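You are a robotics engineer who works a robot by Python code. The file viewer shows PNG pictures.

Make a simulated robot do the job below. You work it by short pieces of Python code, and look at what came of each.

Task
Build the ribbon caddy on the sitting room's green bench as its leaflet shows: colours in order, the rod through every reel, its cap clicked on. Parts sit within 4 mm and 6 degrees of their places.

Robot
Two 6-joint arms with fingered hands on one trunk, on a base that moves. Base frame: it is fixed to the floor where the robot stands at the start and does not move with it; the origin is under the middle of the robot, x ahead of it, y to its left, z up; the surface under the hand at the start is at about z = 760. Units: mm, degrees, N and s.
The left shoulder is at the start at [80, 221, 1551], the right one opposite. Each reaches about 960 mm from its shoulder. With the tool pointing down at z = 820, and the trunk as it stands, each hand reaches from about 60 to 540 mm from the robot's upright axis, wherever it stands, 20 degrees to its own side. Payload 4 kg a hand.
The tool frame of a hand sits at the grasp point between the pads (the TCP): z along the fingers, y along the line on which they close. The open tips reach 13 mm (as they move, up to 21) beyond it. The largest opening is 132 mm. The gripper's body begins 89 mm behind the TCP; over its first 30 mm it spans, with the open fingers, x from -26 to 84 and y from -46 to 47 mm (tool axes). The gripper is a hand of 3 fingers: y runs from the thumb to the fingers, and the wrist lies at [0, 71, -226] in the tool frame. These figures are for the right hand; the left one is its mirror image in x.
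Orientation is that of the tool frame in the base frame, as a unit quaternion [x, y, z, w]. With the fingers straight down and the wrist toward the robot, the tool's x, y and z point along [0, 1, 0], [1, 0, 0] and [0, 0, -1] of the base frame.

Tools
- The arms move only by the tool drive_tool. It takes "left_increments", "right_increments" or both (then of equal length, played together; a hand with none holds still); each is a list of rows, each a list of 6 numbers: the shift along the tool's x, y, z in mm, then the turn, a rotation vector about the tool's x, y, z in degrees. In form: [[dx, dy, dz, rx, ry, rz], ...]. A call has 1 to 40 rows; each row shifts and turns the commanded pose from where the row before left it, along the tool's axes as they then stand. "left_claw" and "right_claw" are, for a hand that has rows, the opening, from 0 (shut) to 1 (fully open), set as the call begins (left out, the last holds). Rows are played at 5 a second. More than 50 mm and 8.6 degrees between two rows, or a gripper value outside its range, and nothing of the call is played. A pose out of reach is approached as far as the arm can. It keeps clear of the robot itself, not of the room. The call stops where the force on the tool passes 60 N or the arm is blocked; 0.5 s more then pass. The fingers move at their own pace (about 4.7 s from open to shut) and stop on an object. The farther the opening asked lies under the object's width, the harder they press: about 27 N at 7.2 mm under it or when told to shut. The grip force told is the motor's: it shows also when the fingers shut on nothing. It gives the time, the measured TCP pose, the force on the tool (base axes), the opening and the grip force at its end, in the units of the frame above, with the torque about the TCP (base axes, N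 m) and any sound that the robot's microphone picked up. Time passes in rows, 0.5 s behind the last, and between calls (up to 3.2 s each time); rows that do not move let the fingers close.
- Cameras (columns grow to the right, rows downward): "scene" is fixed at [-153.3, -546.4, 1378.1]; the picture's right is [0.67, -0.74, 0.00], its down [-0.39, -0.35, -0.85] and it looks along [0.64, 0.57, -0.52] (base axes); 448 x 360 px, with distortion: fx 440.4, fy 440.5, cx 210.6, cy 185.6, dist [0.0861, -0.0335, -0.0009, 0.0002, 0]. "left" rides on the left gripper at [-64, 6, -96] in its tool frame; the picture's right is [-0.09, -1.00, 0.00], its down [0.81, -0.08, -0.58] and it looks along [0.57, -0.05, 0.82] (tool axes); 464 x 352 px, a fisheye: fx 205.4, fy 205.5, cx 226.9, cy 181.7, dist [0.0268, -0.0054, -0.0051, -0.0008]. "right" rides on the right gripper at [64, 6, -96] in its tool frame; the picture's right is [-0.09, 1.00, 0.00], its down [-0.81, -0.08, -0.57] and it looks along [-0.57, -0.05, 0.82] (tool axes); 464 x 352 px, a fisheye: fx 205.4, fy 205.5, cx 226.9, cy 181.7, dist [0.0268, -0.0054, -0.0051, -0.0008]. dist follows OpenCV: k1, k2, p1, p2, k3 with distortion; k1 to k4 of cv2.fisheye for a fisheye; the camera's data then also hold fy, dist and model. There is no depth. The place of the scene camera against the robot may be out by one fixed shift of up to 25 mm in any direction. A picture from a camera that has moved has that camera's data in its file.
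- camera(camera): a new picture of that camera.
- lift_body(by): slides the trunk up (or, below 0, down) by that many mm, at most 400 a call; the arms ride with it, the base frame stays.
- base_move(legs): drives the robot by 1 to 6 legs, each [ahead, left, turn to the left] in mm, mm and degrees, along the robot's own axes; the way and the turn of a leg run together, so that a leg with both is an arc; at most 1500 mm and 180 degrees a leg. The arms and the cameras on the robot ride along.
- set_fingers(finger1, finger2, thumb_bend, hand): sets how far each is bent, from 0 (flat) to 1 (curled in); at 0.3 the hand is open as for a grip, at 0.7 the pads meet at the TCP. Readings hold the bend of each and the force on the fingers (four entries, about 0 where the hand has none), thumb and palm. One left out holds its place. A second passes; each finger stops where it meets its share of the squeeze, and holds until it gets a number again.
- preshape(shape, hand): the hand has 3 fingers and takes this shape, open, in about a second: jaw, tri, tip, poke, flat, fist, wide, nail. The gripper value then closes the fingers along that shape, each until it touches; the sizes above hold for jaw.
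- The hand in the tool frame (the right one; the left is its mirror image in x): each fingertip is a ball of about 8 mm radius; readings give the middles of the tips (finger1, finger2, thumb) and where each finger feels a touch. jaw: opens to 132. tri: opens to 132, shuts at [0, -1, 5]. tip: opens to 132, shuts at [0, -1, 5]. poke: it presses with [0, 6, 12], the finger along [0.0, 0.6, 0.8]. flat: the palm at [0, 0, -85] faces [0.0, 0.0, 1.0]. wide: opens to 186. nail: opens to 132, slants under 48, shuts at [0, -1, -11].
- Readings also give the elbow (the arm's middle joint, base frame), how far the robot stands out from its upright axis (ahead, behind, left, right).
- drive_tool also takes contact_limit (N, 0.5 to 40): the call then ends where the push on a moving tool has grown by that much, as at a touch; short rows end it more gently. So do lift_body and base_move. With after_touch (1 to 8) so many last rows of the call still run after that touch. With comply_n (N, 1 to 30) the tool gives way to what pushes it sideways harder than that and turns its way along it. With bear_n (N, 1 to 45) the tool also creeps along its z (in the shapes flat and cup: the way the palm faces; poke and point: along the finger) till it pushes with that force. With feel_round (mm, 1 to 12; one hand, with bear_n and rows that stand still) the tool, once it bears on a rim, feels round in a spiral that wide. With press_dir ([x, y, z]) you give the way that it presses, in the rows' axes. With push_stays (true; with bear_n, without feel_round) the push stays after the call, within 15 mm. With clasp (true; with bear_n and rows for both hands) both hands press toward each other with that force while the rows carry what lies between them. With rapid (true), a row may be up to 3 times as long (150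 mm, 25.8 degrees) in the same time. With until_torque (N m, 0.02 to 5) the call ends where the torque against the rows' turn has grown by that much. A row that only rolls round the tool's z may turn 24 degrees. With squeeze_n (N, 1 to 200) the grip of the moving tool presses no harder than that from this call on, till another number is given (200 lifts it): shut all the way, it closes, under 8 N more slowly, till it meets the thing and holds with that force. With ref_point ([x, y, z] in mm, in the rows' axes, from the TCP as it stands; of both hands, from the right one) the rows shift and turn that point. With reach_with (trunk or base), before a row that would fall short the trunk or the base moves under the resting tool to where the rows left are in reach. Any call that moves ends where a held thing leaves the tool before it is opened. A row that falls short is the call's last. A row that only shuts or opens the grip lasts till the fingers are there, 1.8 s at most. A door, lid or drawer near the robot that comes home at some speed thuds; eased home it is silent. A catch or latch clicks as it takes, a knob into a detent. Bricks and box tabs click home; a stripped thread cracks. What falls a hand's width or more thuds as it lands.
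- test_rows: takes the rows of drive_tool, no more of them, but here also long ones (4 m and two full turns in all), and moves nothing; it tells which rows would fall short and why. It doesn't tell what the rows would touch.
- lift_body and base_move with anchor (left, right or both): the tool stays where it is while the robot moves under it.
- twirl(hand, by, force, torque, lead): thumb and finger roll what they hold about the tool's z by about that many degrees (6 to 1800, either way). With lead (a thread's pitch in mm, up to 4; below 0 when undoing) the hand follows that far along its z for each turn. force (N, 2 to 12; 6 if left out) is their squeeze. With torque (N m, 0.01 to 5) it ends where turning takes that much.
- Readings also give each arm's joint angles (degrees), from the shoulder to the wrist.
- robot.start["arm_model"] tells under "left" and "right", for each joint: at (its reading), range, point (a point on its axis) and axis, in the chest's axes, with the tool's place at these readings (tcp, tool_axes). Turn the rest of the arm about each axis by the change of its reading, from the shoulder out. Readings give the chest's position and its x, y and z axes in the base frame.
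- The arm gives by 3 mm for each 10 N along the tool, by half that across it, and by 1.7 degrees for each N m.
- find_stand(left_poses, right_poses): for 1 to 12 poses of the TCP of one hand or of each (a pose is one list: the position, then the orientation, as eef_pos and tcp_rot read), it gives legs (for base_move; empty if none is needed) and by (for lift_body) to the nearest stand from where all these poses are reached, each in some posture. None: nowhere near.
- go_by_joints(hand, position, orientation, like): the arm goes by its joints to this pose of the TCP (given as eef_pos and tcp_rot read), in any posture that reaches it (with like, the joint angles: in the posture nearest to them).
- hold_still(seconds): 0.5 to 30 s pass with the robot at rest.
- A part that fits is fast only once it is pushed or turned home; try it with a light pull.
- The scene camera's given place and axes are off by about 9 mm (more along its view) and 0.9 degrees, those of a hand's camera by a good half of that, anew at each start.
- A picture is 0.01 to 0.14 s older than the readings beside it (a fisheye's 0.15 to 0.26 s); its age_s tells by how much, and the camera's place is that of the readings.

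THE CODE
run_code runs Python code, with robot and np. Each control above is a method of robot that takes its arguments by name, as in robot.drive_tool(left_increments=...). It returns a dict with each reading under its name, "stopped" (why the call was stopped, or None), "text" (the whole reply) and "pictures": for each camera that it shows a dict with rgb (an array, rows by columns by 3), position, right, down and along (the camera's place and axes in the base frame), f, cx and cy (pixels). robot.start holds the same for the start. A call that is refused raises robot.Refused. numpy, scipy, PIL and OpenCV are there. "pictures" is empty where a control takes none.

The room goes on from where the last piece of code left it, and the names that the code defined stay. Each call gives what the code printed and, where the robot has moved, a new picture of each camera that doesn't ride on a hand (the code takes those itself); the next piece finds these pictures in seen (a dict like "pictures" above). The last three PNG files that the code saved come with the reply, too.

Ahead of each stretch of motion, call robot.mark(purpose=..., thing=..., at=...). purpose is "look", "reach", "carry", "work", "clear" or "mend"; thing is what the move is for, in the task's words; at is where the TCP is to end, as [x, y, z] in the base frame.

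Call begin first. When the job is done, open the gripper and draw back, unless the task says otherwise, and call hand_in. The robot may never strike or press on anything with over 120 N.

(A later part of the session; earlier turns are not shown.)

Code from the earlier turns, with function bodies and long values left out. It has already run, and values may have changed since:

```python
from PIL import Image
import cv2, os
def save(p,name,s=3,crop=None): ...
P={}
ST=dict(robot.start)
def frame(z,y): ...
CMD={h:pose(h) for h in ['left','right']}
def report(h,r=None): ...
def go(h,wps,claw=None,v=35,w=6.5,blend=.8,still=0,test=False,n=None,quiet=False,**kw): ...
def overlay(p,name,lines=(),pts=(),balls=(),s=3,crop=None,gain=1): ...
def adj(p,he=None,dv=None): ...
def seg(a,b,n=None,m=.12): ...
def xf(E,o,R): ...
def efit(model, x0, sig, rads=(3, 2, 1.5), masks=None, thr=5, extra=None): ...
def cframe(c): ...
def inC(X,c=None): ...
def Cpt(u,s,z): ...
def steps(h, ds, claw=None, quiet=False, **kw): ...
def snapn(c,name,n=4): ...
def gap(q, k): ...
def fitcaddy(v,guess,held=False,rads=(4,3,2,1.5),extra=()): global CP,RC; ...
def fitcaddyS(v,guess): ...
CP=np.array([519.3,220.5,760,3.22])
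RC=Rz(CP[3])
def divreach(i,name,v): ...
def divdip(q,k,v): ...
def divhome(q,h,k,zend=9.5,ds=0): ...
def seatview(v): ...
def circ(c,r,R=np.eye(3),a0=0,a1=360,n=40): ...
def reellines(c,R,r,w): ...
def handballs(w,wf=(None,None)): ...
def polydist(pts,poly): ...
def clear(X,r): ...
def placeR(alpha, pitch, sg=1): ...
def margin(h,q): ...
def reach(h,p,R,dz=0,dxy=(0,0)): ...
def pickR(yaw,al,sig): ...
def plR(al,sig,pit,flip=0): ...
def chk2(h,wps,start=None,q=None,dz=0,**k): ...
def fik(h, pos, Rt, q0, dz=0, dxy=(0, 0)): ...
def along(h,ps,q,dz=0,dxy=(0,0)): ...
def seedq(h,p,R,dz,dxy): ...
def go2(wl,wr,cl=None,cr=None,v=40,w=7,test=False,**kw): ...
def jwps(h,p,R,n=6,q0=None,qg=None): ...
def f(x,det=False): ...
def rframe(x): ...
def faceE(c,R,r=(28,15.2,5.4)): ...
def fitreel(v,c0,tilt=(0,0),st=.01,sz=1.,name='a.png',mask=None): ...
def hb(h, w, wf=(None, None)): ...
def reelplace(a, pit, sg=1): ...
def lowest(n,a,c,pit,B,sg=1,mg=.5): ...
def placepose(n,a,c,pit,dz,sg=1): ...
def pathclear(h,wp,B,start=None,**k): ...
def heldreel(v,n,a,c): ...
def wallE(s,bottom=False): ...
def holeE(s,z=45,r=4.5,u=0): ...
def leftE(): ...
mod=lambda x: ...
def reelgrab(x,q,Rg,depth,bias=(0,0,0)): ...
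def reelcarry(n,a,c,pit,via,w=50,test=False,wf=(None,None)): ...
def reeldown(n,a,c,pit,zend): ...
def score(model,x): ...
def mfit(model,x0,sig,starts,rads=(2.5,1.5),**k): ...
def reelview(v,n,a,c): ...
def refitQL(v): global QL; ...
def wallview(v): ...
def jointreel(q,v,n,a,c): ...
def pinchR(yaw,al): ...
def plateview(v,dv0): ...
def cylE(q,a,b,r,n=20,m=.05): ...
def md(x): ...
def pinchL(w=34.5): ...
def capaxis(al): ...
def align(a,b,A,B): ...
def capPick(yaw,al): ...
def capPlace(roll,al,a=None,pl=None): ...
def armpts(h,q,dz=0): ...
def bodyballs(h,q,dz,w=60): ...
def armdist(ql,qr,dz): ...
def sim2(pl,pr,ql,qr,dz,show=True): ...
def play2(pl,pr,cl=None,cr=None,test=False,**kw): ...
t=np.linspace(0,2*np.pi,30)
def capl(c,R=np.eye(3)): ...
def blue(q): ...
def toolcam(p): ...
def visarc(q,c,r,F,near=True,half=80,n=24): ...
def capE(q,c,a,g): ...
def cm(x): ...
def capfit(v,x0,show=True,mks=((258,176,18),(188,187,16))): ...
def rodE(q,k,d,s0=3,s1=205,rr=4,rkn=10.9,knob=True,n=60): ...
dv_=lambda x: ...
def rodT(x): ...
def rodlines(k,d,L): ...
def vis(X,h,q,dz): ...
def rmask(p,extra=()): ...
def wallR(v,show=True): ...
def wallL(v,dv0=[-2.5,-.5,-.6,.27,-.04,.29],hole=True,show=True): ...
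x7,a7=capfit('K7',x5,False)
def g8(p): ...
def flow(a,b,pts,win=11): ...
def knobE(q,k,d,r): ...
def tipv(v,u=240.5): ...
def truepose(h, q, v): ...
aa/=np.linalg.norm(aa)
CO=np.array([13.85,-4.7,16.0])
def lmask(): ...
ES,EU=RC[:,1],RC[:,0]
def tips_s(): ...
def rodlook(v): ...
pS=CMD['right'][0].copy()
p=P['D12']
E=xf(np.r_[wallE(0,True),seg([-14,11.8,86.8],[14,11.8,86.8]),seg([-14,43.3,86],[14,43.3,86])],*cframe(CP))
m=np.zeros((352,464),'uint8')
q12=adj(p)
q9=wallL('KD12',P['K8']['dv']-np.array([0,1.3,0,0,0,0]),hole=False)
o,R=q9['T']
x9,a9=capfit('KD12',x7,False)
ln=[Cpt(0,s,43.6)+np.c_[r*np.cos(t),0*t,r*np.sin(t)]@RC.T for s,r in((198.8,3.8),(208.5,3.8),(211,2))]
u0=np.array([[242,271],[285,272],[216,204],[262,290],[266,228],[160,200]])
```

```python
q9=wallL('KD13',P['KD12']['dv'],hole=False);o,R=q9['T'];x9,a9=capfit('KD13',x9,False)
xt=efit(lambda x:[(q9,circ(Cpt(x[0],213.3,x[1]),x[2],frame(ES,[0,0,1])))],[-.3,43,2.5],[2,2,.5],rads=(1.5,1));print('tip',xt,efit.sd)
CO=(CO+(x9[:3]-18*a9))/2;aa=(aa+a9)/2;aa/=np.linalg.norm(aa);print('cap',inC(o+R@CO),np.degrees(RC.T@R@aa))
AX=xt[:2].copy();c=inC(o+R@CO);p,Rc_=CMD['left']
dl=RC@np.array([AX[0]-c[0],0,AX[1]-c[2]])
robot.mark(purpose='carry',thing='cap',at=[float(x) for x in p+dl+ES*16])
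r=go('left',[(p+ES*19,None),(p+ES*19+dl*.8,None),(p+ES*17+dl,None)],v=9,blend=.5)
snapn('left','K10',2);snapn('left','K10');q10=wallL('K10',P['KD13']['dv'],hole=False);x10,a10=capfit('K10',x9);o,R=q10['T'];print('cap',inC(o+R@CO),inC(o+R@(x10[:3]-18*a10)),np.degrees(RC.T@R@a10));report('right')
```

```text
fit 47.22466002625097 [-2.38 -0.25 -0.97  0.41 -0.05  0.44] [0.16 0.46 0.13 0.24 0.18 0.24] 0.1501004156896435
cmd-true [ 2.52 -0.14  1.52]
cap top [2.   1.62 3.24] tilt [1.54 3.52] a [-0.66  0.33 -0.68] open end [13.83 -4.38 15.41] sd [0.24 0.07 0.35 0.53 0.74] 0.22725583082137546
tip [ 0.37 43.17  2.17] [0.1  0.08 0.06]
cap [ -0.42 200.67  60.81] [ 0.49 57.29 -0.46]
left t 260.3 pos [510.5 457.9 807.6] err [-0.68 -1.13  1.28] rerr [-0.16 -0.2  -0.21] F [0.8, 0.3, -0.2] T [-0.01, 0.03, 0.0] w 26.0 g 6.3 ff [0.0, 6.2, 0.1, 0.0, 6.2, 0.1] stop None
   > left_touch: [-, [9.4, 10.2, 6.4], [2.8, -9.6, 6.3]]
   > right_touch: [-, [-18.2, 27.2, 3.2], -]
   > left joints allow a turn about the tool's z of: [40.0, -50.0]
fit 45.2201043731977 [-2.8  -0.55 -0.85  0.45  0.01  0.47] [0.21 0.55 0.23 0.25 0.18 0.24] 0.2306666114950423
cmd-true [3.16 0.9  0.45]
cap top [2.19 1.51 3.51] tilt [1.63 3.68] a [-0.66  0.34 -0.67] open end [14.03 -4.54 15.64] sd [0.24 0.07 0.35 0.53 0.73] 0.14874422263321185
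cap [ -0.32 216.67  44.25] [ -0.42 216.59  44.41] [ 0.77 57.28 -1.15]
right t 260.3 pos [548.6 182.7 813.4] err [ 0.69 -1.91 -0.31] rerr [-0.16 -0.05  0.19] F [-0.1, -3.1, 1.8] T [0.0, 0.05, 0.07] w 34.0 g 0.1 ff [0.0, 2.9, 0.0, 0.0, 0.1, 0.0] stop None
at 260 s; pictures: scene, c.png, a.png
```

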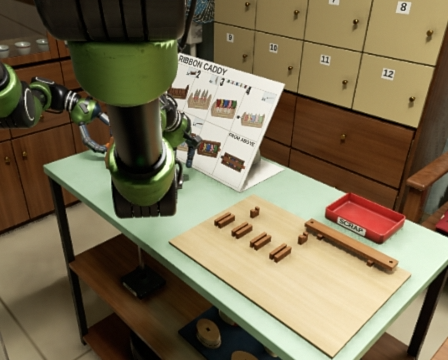

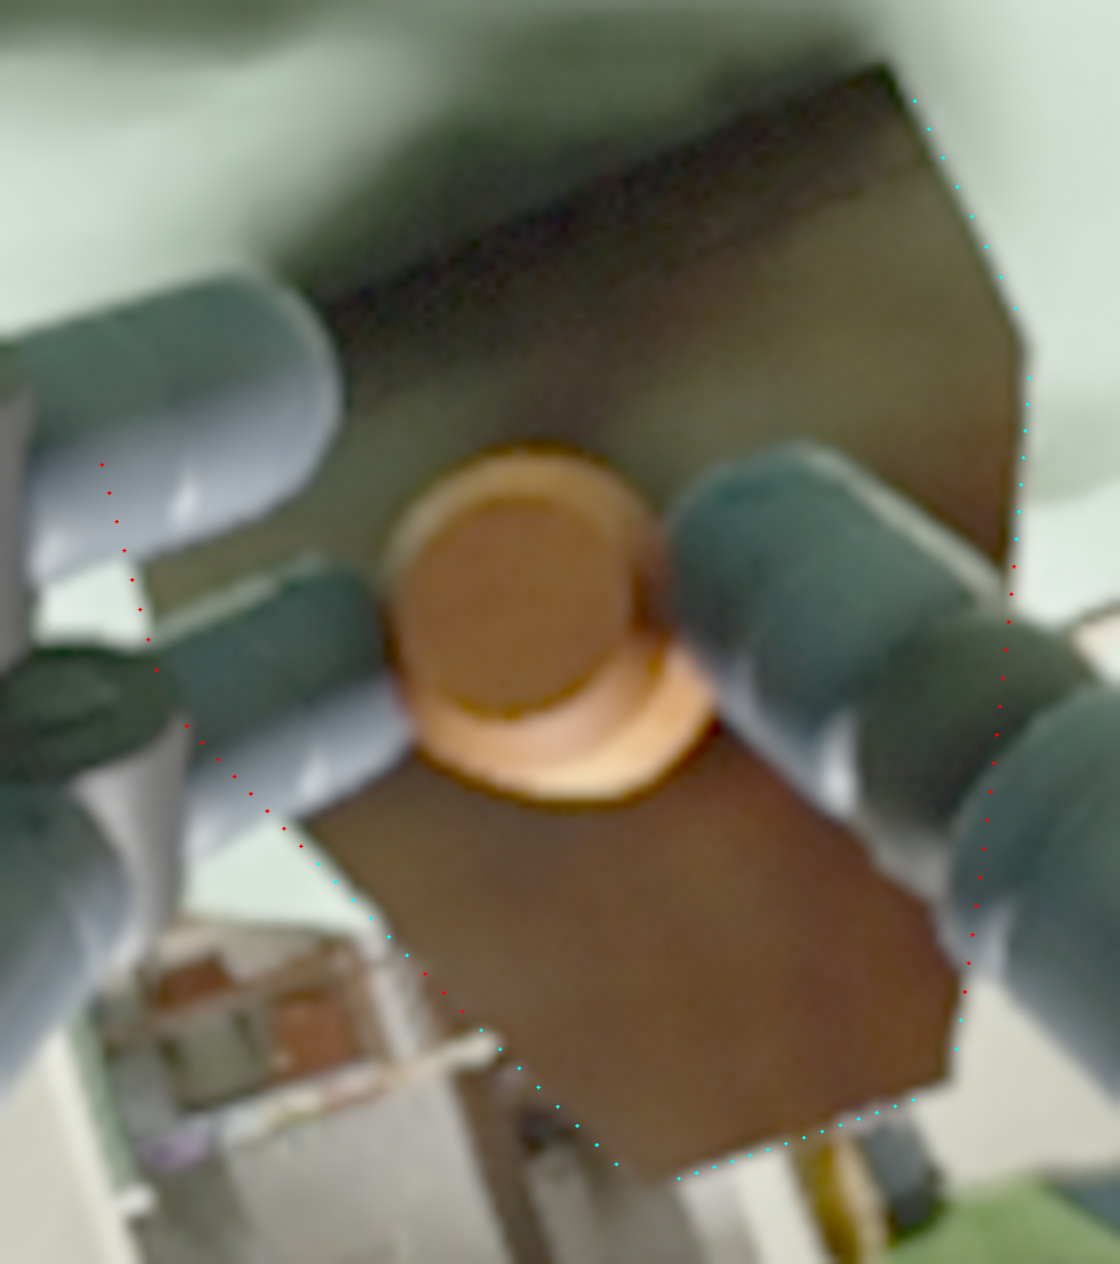

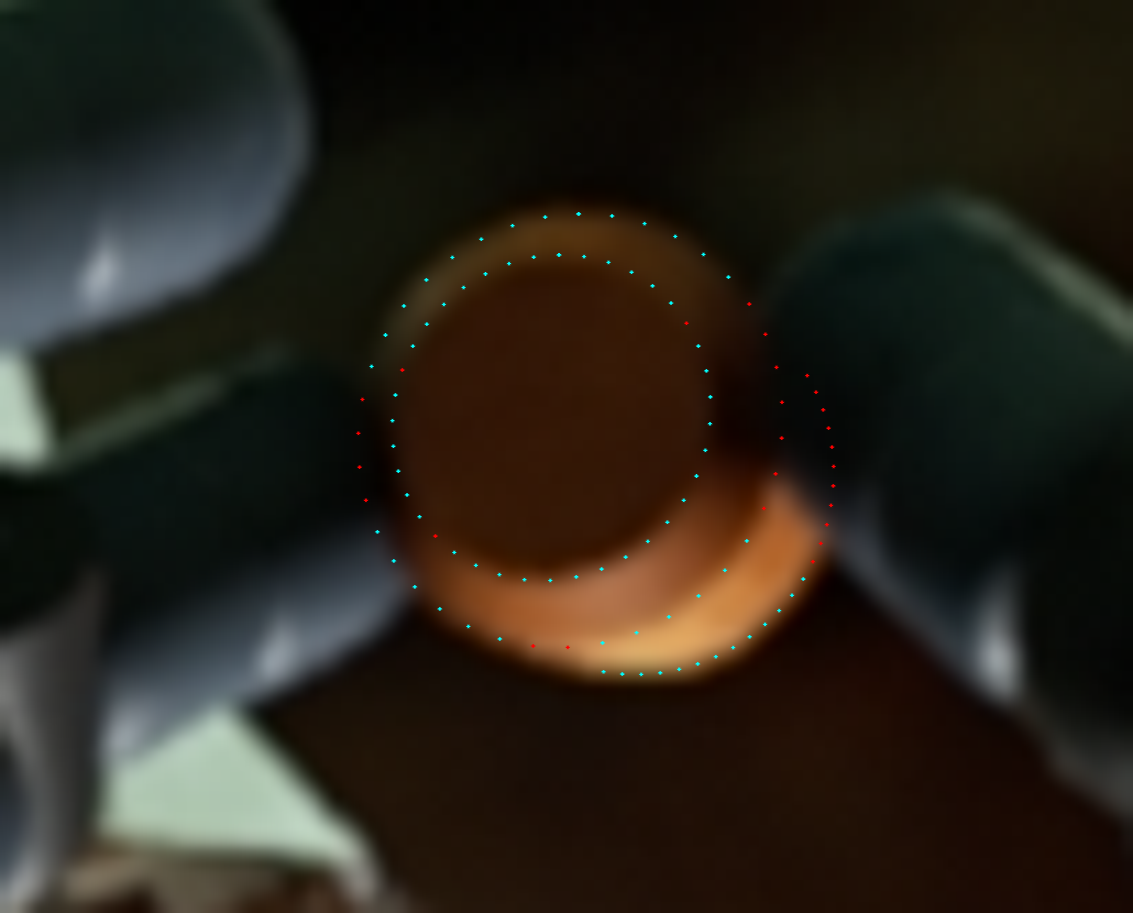

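```python
pL0=CMD['left'][0].copy()
robot.mark(purpose='work',thing='cap',at=[float(x) for x in pL0-ES*16])
r=steps('left',[-ES*.7+EU*.6-[0,0,.9]]+[-ES*1.3]*4+[-ES*1.7]*6,contact_limit=3)
def caplook(v,x0):
    snapn('left',v,2);snapn('left',v);q=wallL(v,P['K10']['dv'],hole=False);x,a=capfit(v,x0);o,R=q['T'];print('moved',(pL0-CMD['left'][0])@ES,'grip pt',inC(o+R@CO),'cap',inC(o+R@(x[:3]-18*a)),np.degrees(RC.T@R@a));report('right');return x
x11=caplook('K11',x10)
```

```text
left t 263.2 pos [512.3 446.9 804.6] err [-0.39  3.91 -0.82] rerr [-0.16 -0.2  -0.21] F [0.0, 1.7, 0.8] T [0.0, -0.03, -0.01] w 25.5 g 7.0 ff [0.1, 7.2, 0.0, 0.1, 6.7, 0.0] stop stopped in row 11 (left hand): the force on the tool changed by as much as was asked; the commanded pose now lies on the row's line, as far along as the tool got
   > left_touch: [-, [7.7, 10.8, 6.9], [3.1, -10.2, 5.4]]
   > right_touch: [-, [-18.2, 26.6, 2.3], -]
   > left joints allow a turn about the tool's z of: [40.0, -50.0]
   > stopped in row 11 (left hand): the force on the tool changed by as much as was asked; the commanded pose now lies on the row's line, as far along as the tool got
sync [-0.24 -0.21  1.07] [ 0.14 -0.06  0.04] rms 0.2447713673521946
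fit 43.79742752221201 [-2.43 -0.62 -1.26  0.47  0.02  0.5 ] [0.16 0.48 0.18 0.25 0.17 0.24] 0.14707439875644124
cmd-true [2.35 0.72 1.87]
cap top [2.11 2.04 3.23] tilt [1.03 4.26] a [-0.65  0.35 -0.68] open end [13.77 -4.18 15.45] sd [0.25 0.07 0.37 0.57 0.82] 0.20779508134765626
moved 12.367971532077174 grip pt [  0.66 204.44  42.16] cap [  0.38 204.78  42.18] [ 0.04 57.29 -0.78]
right t 263.2 pos [548.7 182.5 813.3] err [ 0.79 -2.11 -0.41] rerr [-0.16 -0.05  0.19] F [1.0, -3.2, -0.9] T [-0.01, -0.01, 0.05] w 35.0 g 0.0 ff [0.0, 2.3, 0.0, 0.0, 0.0, 0.0] stop stopped in row 11 (left hand): the force on the tool changed by as much as was asked; the commanded pose now lies on the row's line, as far along as the tool got
at 263 s; pictures: scene, c.png, a.png
```

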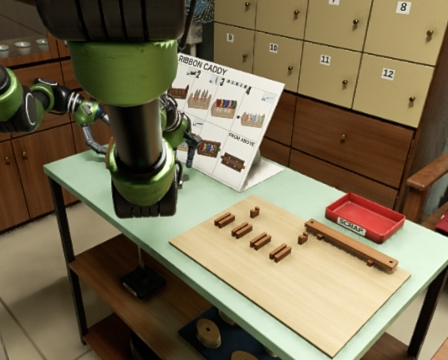

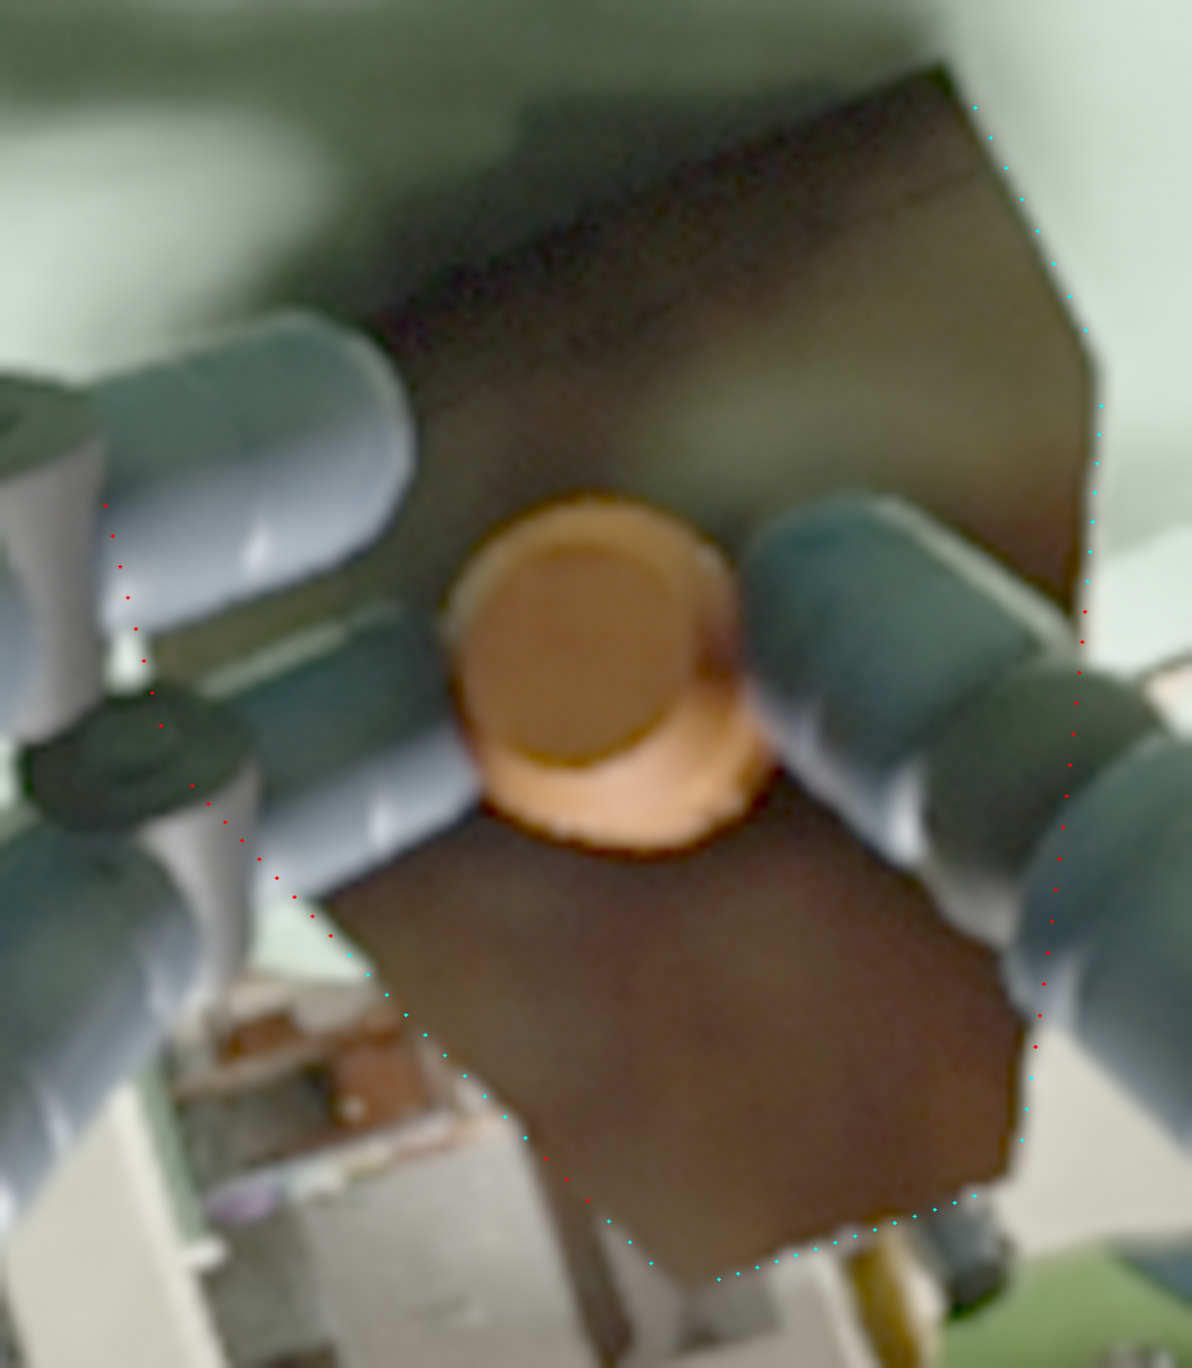

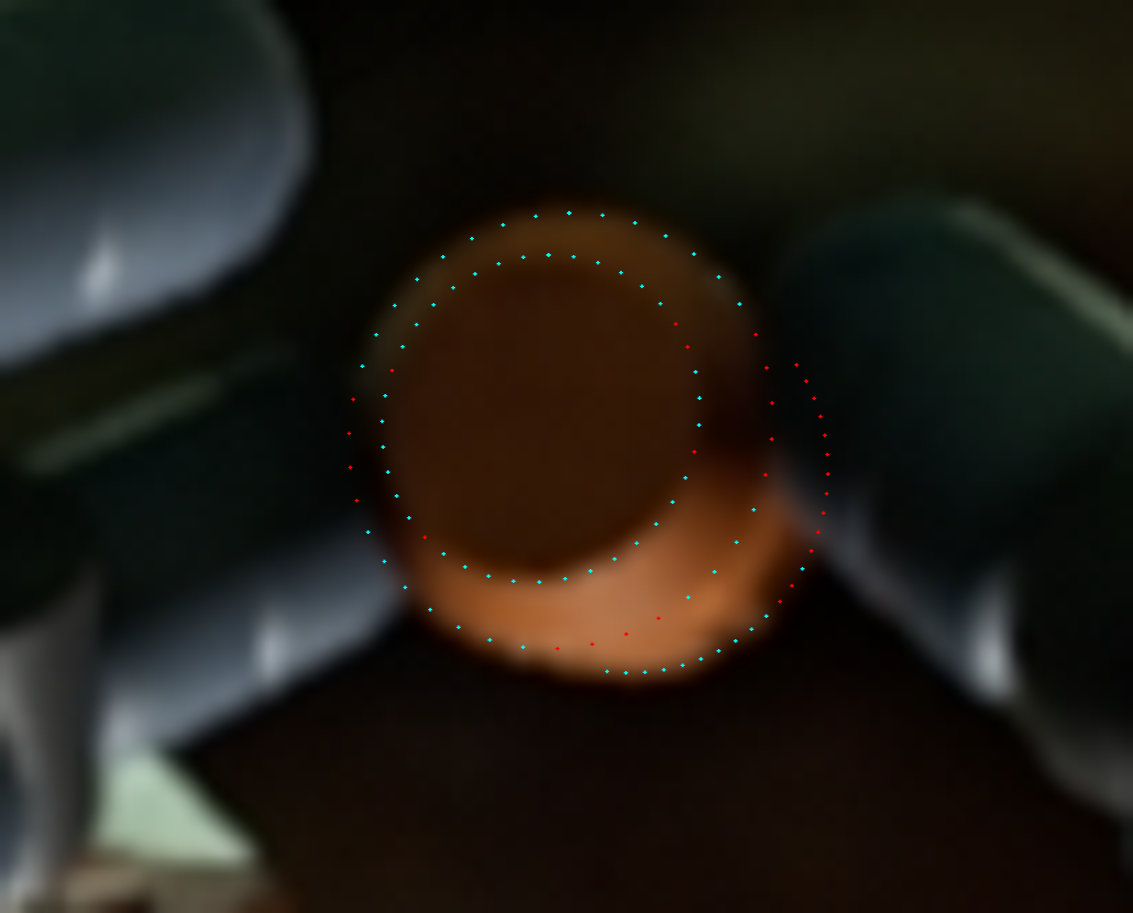

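```python
r=steps('left',[-ES*1+[0,0,.6]]+[-ES*1]*12,contact_limit=11)
print(r['text'][-600:]);print([k for k in r if k not in ST or 'sound' in k])
x12=caplook('K12',x11);print(ST['left_fingertips'],ST['right_fingertips'])
```

```text
left t 266.4 pos [513.5 439.7 806.9] err [0.71 5.99 0.63] rerr [0.21 0.01 0.03] F [-0.3, 4.4, 0.0] T [-0.03, -0.04, 0.0] w 24.2 g 6.4 ff [0.1, 6.7, 0.0, 0.0, 6.3, 0.0] stop stopped in row 13 (left hand): the force on the tool changed by as much as was asked; the commanded pose now lies on the row's line, as far along as the tool got
   > left_touch: [-, [9.2, 12.6, 6.8], [4.0, -9.4, 5.4]]
   > right_touch: [-, [-18.0, 27.1, 2.7], -]
   > left joints allow a turn about the tool's z of: [40.0, -50.0]
   > heard: snap
   > stopped in row 13 (left hand): the force on the tool changed by as much as was asked; the commanded pose now lies on the row's line, as far along as the tool got
sync [-1.05  0.77 -0.89] [-0.22 -0.02 -0.03] rms 0.2725142466499611
 27.1, 2.7], -]
right_joint angles: [-47.7, 24.0, 0.0, 73.8, -36.4, -62.2, -130.3]
right_elbow: [206.0, -80.4, 1018.0]
left joints allow a turn about the tool's z of: [40.0, -50.0]
trunk travel left (down, up): [-595.0, 245.0]
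robot x, y, heading: [-0.4, -2.5, 0.0]
stands out: [608.0, 290.0, 677.0, 319.0]
chest position: [3.3, 2.6, 1343.5]
chest axes: [[1.0, -0.0002, -0.0021], [0.0001, 1.0, -0.0019], [0.0021, 0.0019, 1.0]]
heard: snap
stopped in row 13 (left hand): the force on the tool changed by as much as was asked; the commanded pose now lies on the row's line, as far along as the tool got
[]
fit 40.09545515645016 [-1.61  0.48 -0.7   0.46  0.04  0.56] [0.14 0.46 0.17 0.25 0.17 0.24] 0.2439112234993686
cmd-true [ 1.09 -0.4   0.43]
cap top [1.57 3.54 2.49] tilt [1.05 4.63] a [-0.65  0.35 -0.68] open end [13.21 -2.79 14.67] sd [0.25 0.07 0.37 0.56 0.7 ] 0.20618906495621028
moved 18.59718454377463 grip pt [  2.09 199.25  43.87] cap [  0.85 200.96  43.6 ] [-0.44 57.29 -0.72]
right t 266.4 pos [548.  180.8 814. ] err [ 0.09 -3.81  0.29] rerr [-0.71  0.25  0.72] F [-0.4, -3.5, 0.7] T [-0.04, 0.01, 0.09] w 34.4 g 0.1 ff [0.0, 3.6, 0.0, 0.0, 0.1, 0.1] stop stopped in row 13 (left hand): the force on the tool changed by as much as was asked; the commanded pose now lies on the row's line, as far along as the tool got
[[-11.9, 22.3, 5.3], [12.4, 16.6, 7.7], [-0.5, -15.0, 5.6]] [[12.5, 25.6, 4.5], [-11.9, 24.9, 5.0], [-0.2, -25.8, 4.6]]
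at 266 s; pictures: scene, c.png, a.png
```

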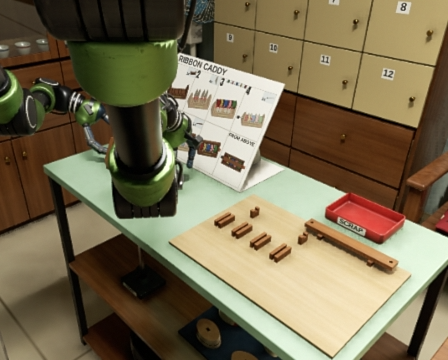

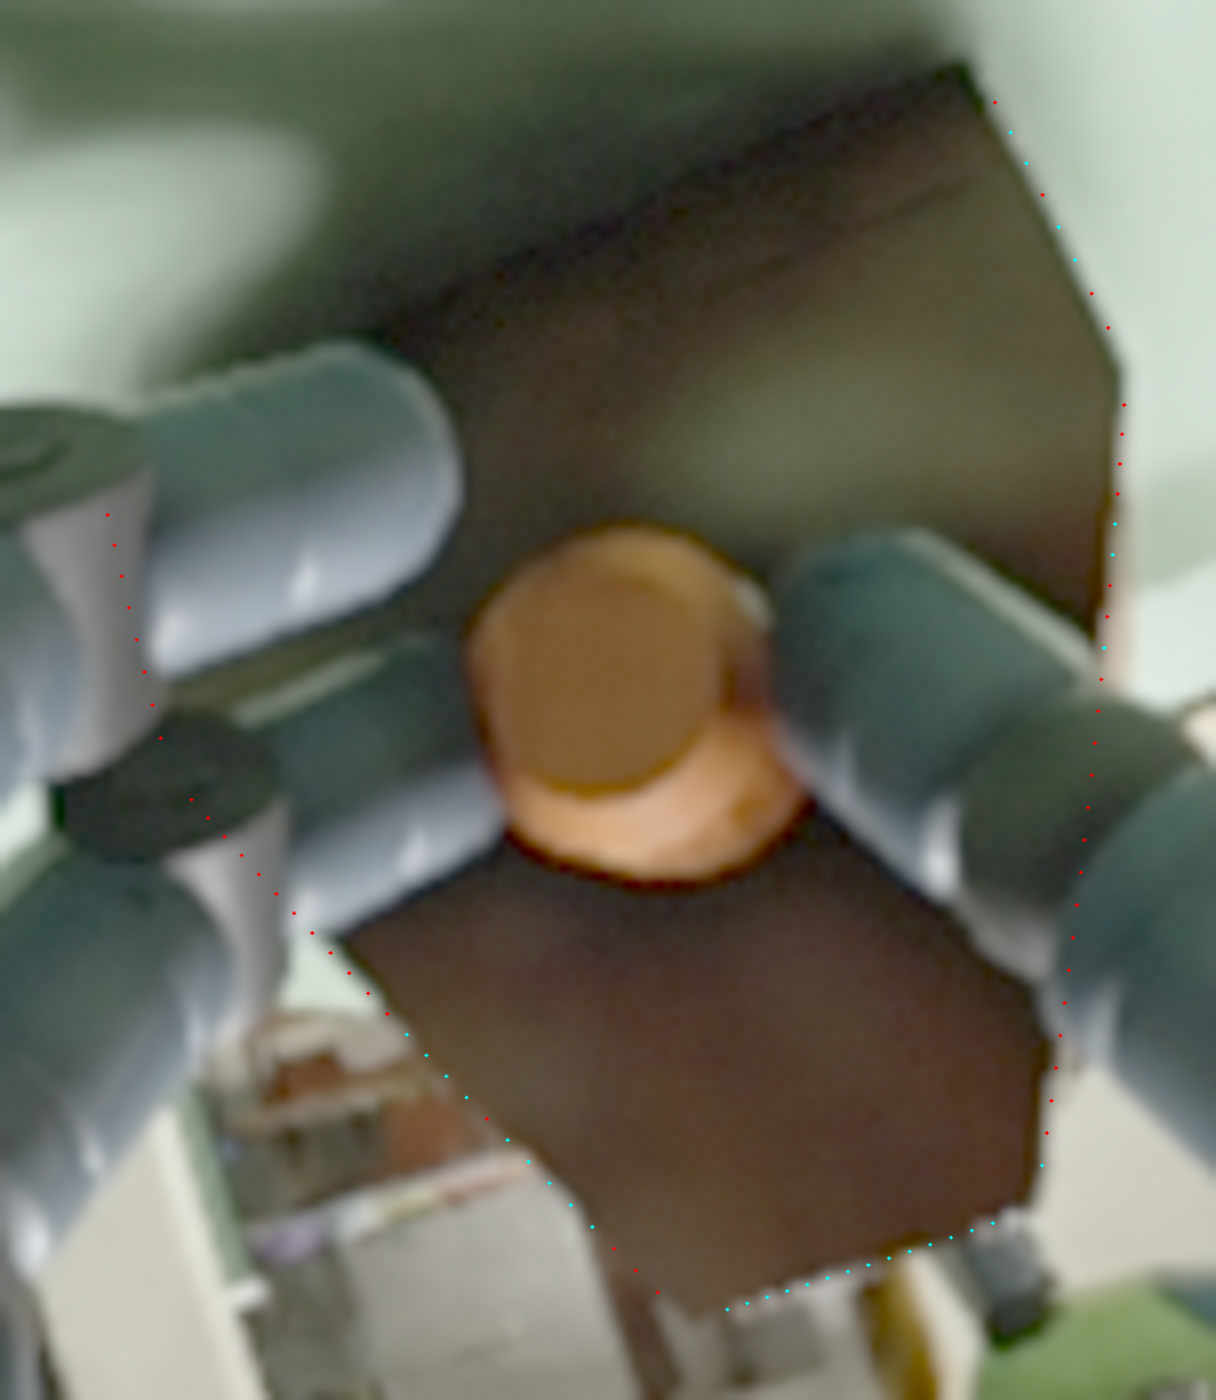

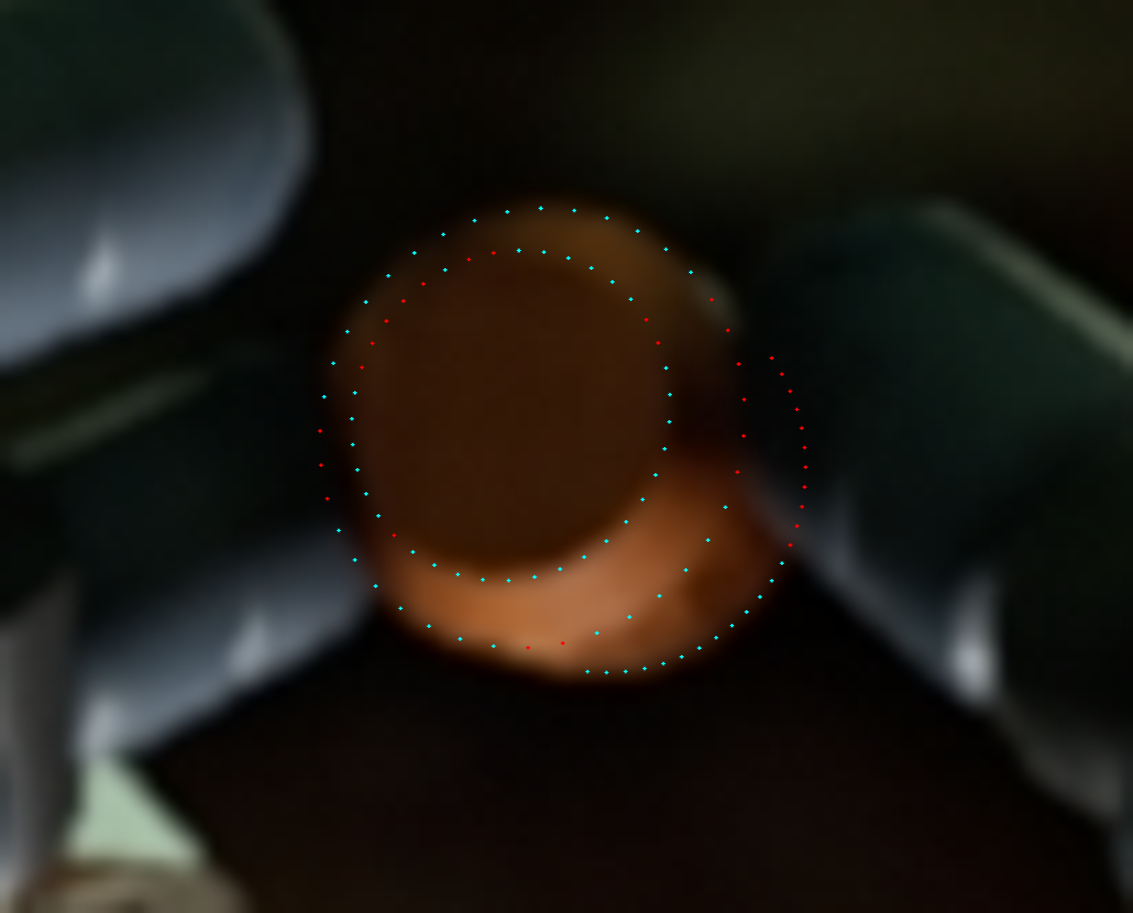

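```python
snapn('right','D14')
r=steps('left',[ES*1.5]*5+[[0,0,0]]*2)
x13=caplook('K13',x12);snapn('right','D15')
u0=np.array([[242,271],[285,272],[216,204],[262,290],[266,228],[160,200]]);print('right cam',np.round(flow('D14','D15',u0)-u0,2).tolist())
Image.fromarray(np.hstack([overlay(adj(P[v]),None,s=6,crop=(205,170,315,300),gain=2) for v in('D14','D15')])).save('b.png')
```

```text
left t 267.9 pos [510.7 446.  806.4] err [-1.33 -1.96  0.39] rerr [0.11 0.02 0.2 ] F [-0.6, -3.2, 2.3] T [-0.04, 0.0, 0.02] w 25.5 g 6.2 ff [0.0, 7.1, 0.1, 0.1, 6.1, 0.1] stop None
   > left_mean force: [-0.01, -3.6, 1.68]
   > left_touch: [-, [8.8, 9.9, 7.2], [3.0, -9.9, 5.7]]
   > right_mean force: [-0.26, 0.13, -0.14]
   > left joints allow a turn about the tool's z of: [40.0, -50.0]
fit 45.31062464956891 [-1.71  0.18 -1.32  0.48 -0.02  0.51] [0.15 0.48 0.18 0.25 0.16 0.24] 0.1541733525936904
cmd-true [2.87 2.63 1.95]
cap top [2.27 1.82 3.27] tilt [1.2  5.03] a [-0.65  0.36 -0.67] open end [13.92 -4.63 15.39] sd [0.25 0.07 0.36 0.59 0.82] 0.16318968464643635
moved 11.097184543774645 grip pt [  0.17 203.83  42.35] cap [  0.2  203.96  42.66] [-0.83 57.28 -1.05]
right t 267.9 pos [547.6 181.7 812.9] err [-0.31 -2.91 -0.81] rerr [-0.51  0.1   0.33] F [1.0, 0.3, 0.0] T [-0.03, -0.02, 0.02] w 35.2 g 0.0 ff [0.1, 0.0, 0.0, 0.0, 0.1, 0.0] stop None
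right cam [[1.0, -0.69], [0.59, -1.17], [0.39, -0.91], [0.89, -2.16], [0.26, -1.53], [-0.14, -0.19]]
at 268 s; pictures: scene, c.png, a.png, b.png
```

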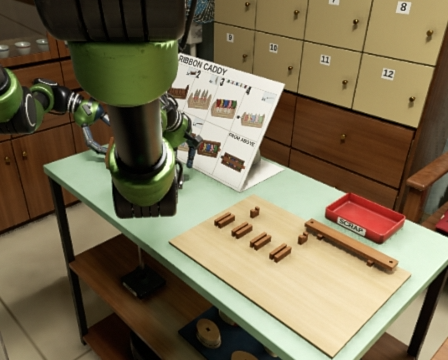

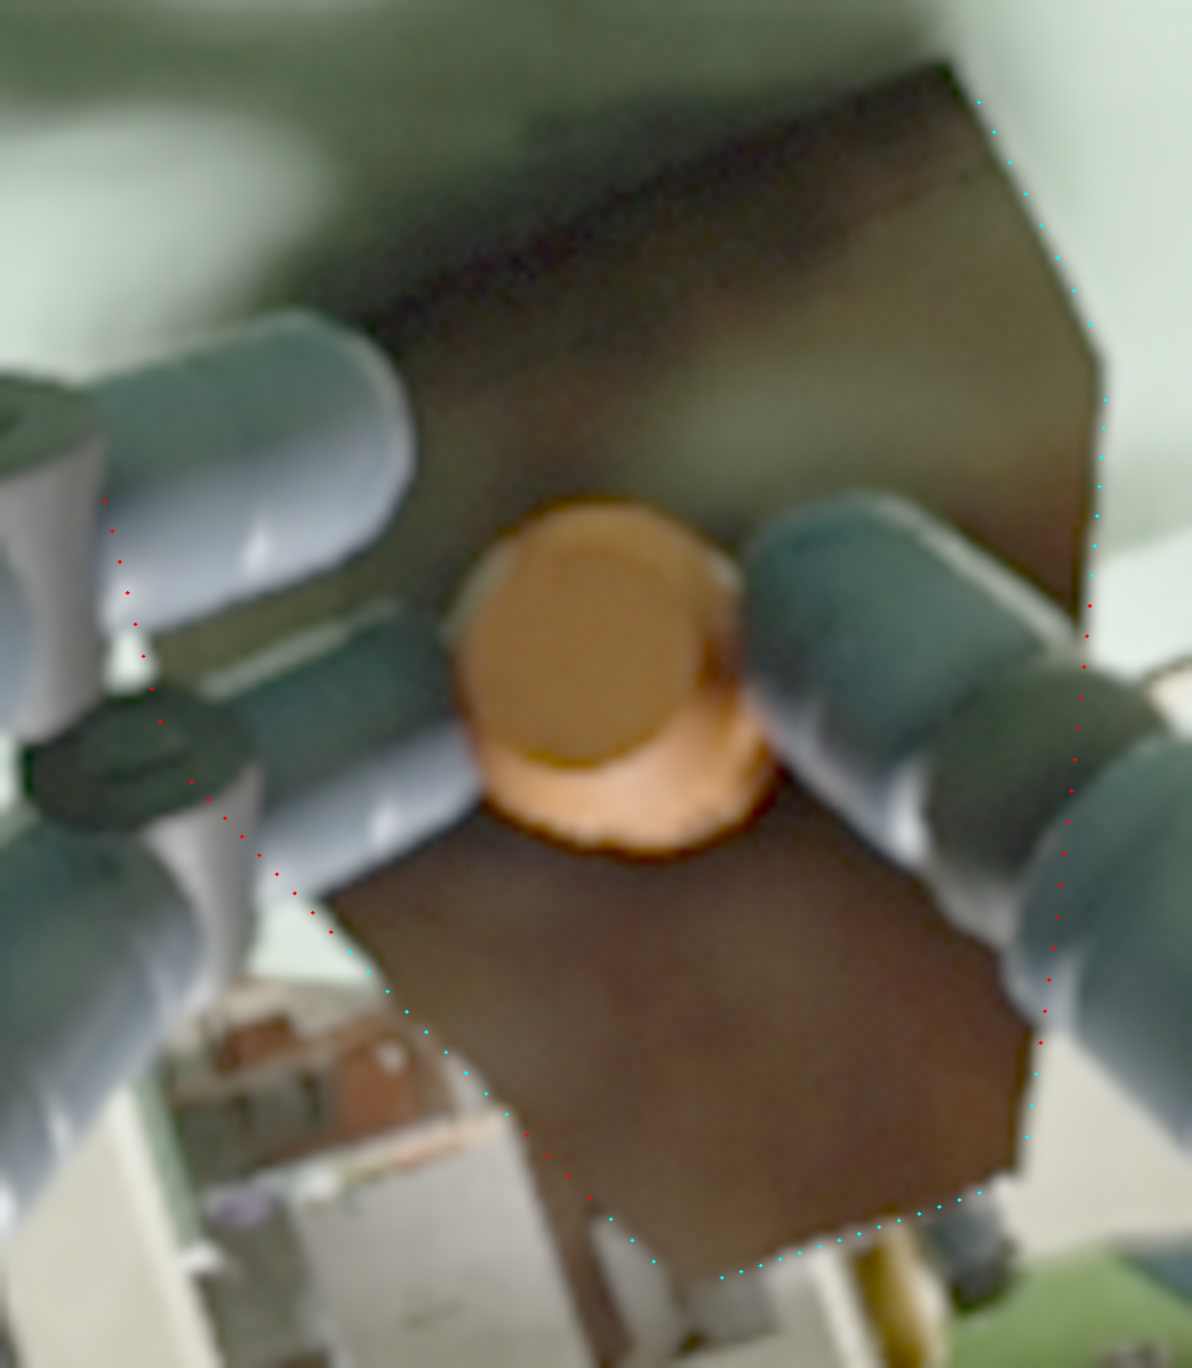

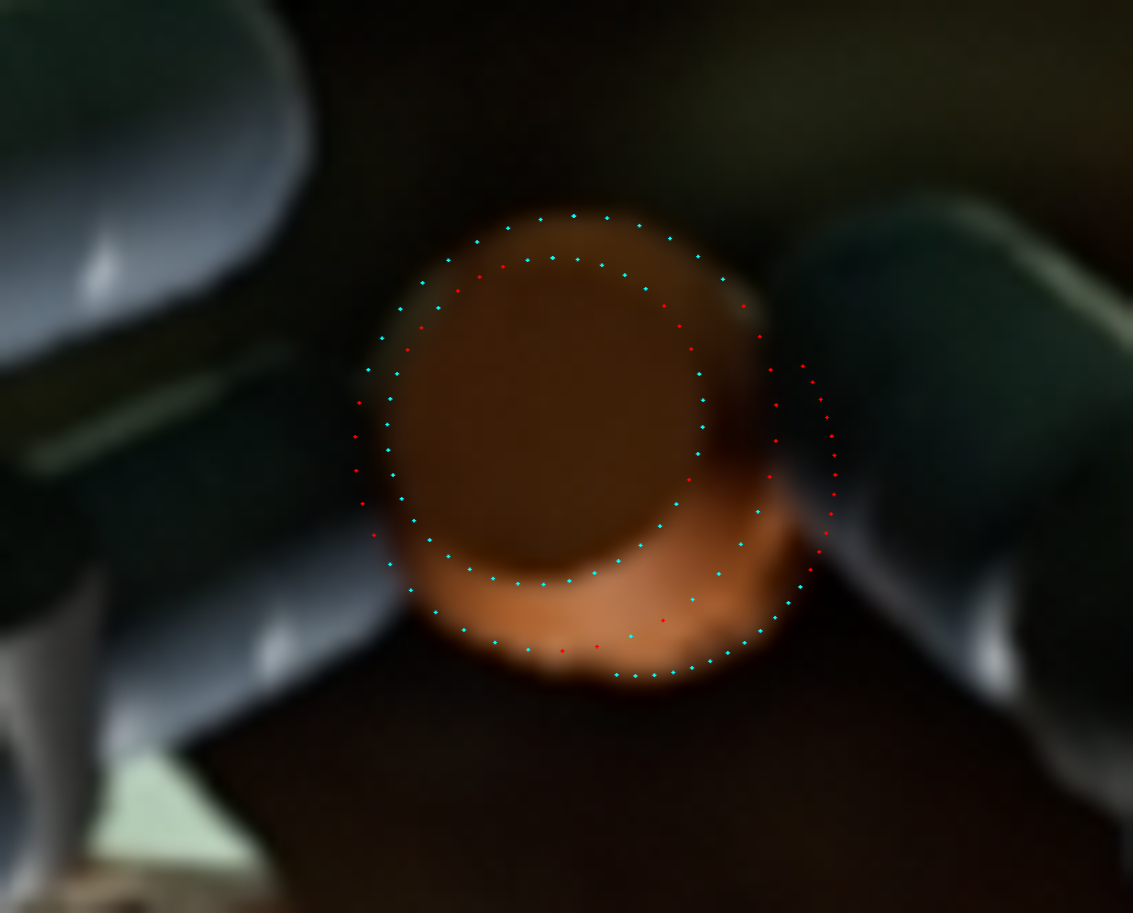

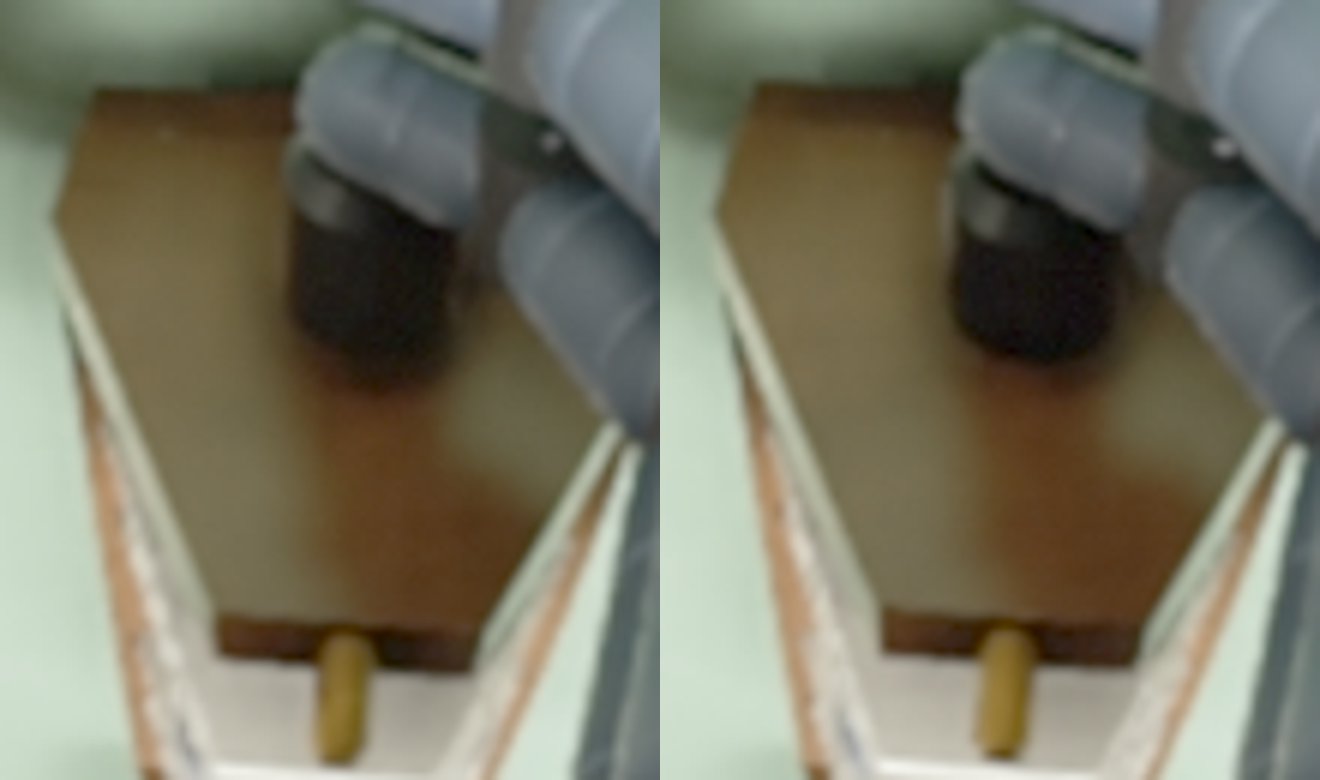

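```python
r=steps('left',[ES*1.5+[0,0,.3]]*2+[ES*1.5]*2+[[0,0,0]]*2,contact_limit=4)
x14=caplook('K14',x13);snapn('right','D16')
print('right cam',np.round(flow('D15','D16',u0)-u0,2).tolist())
Image.fromarray(np.hstack([overlay(adj(P[v]),None,s=6,crop=(205,170,315,300),gain=2) for v in('D15','D16')])).save('b.png')
```

```text
left t 269.3 pos [511.9 450.9 806.6] err [ 0.21 -3.05 -0.01] rerr [-0.04  0.06  0.18] F [1.0, -4.5, 0.4] T [-0.04, -0.02, 0.0] w 25.9 g 6.1 ff [0.0, 6.3, 0.0, 0.0, 6.4, 0.0] stop None
   > left_mean force: [0.21, -3.44, 0.12]
   > left_touch: [-, [9.1, 10.0, 6.6], [3.5, -10.9, 5.8]]
   > right_mean force: [-0.28, -0.08, -0.18]
   > left joints allow a turn about the tool's z of: [40.0, -50.0]
fit 33.66625021455995 [-2.77 -5.05 -1.86  0.48  0.08  0.51] [0.16 0.48 0.19 0.25 0.18 0.24] 0.14138242119475794
cmd-true [3.08 8.03 2.54]
cap top [2.41 1.32 3.88] tilt [1.31 4.3 ] a [-0.65  0.35 -0.68] open end [14.13 -4.91 16.04] sd [0.26 0.07 0.38 0.59 0.75] 0.1333452639028679
moved 5.097184543774647 grip pt [ -0.35 204.43  42.46] cap [ -0.16 203.89  42.52] [-0.12 57.29 -1.08]
right t 269.3 pos [547.6 181.9 812.8] err [-0.31 -2.71 -0.91] rerr [-0.59  0.18  0.32] F [0.2, 0.0, 0.7] T [0.0, -0.02, 0.0] w 35.2 g 0.0 ff [0.0, 0.1, 0.0, 0.0, 0.0, 0.0] stop None
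right cam [[1.43, 4.23], [-56.16, 86.01], [1.67, 4.81], [1.39, -0.4], [0.1, 4.42], [0.14, 0.01]]
at 269 s; pictures: scene, c.png, a.png, b.png
```

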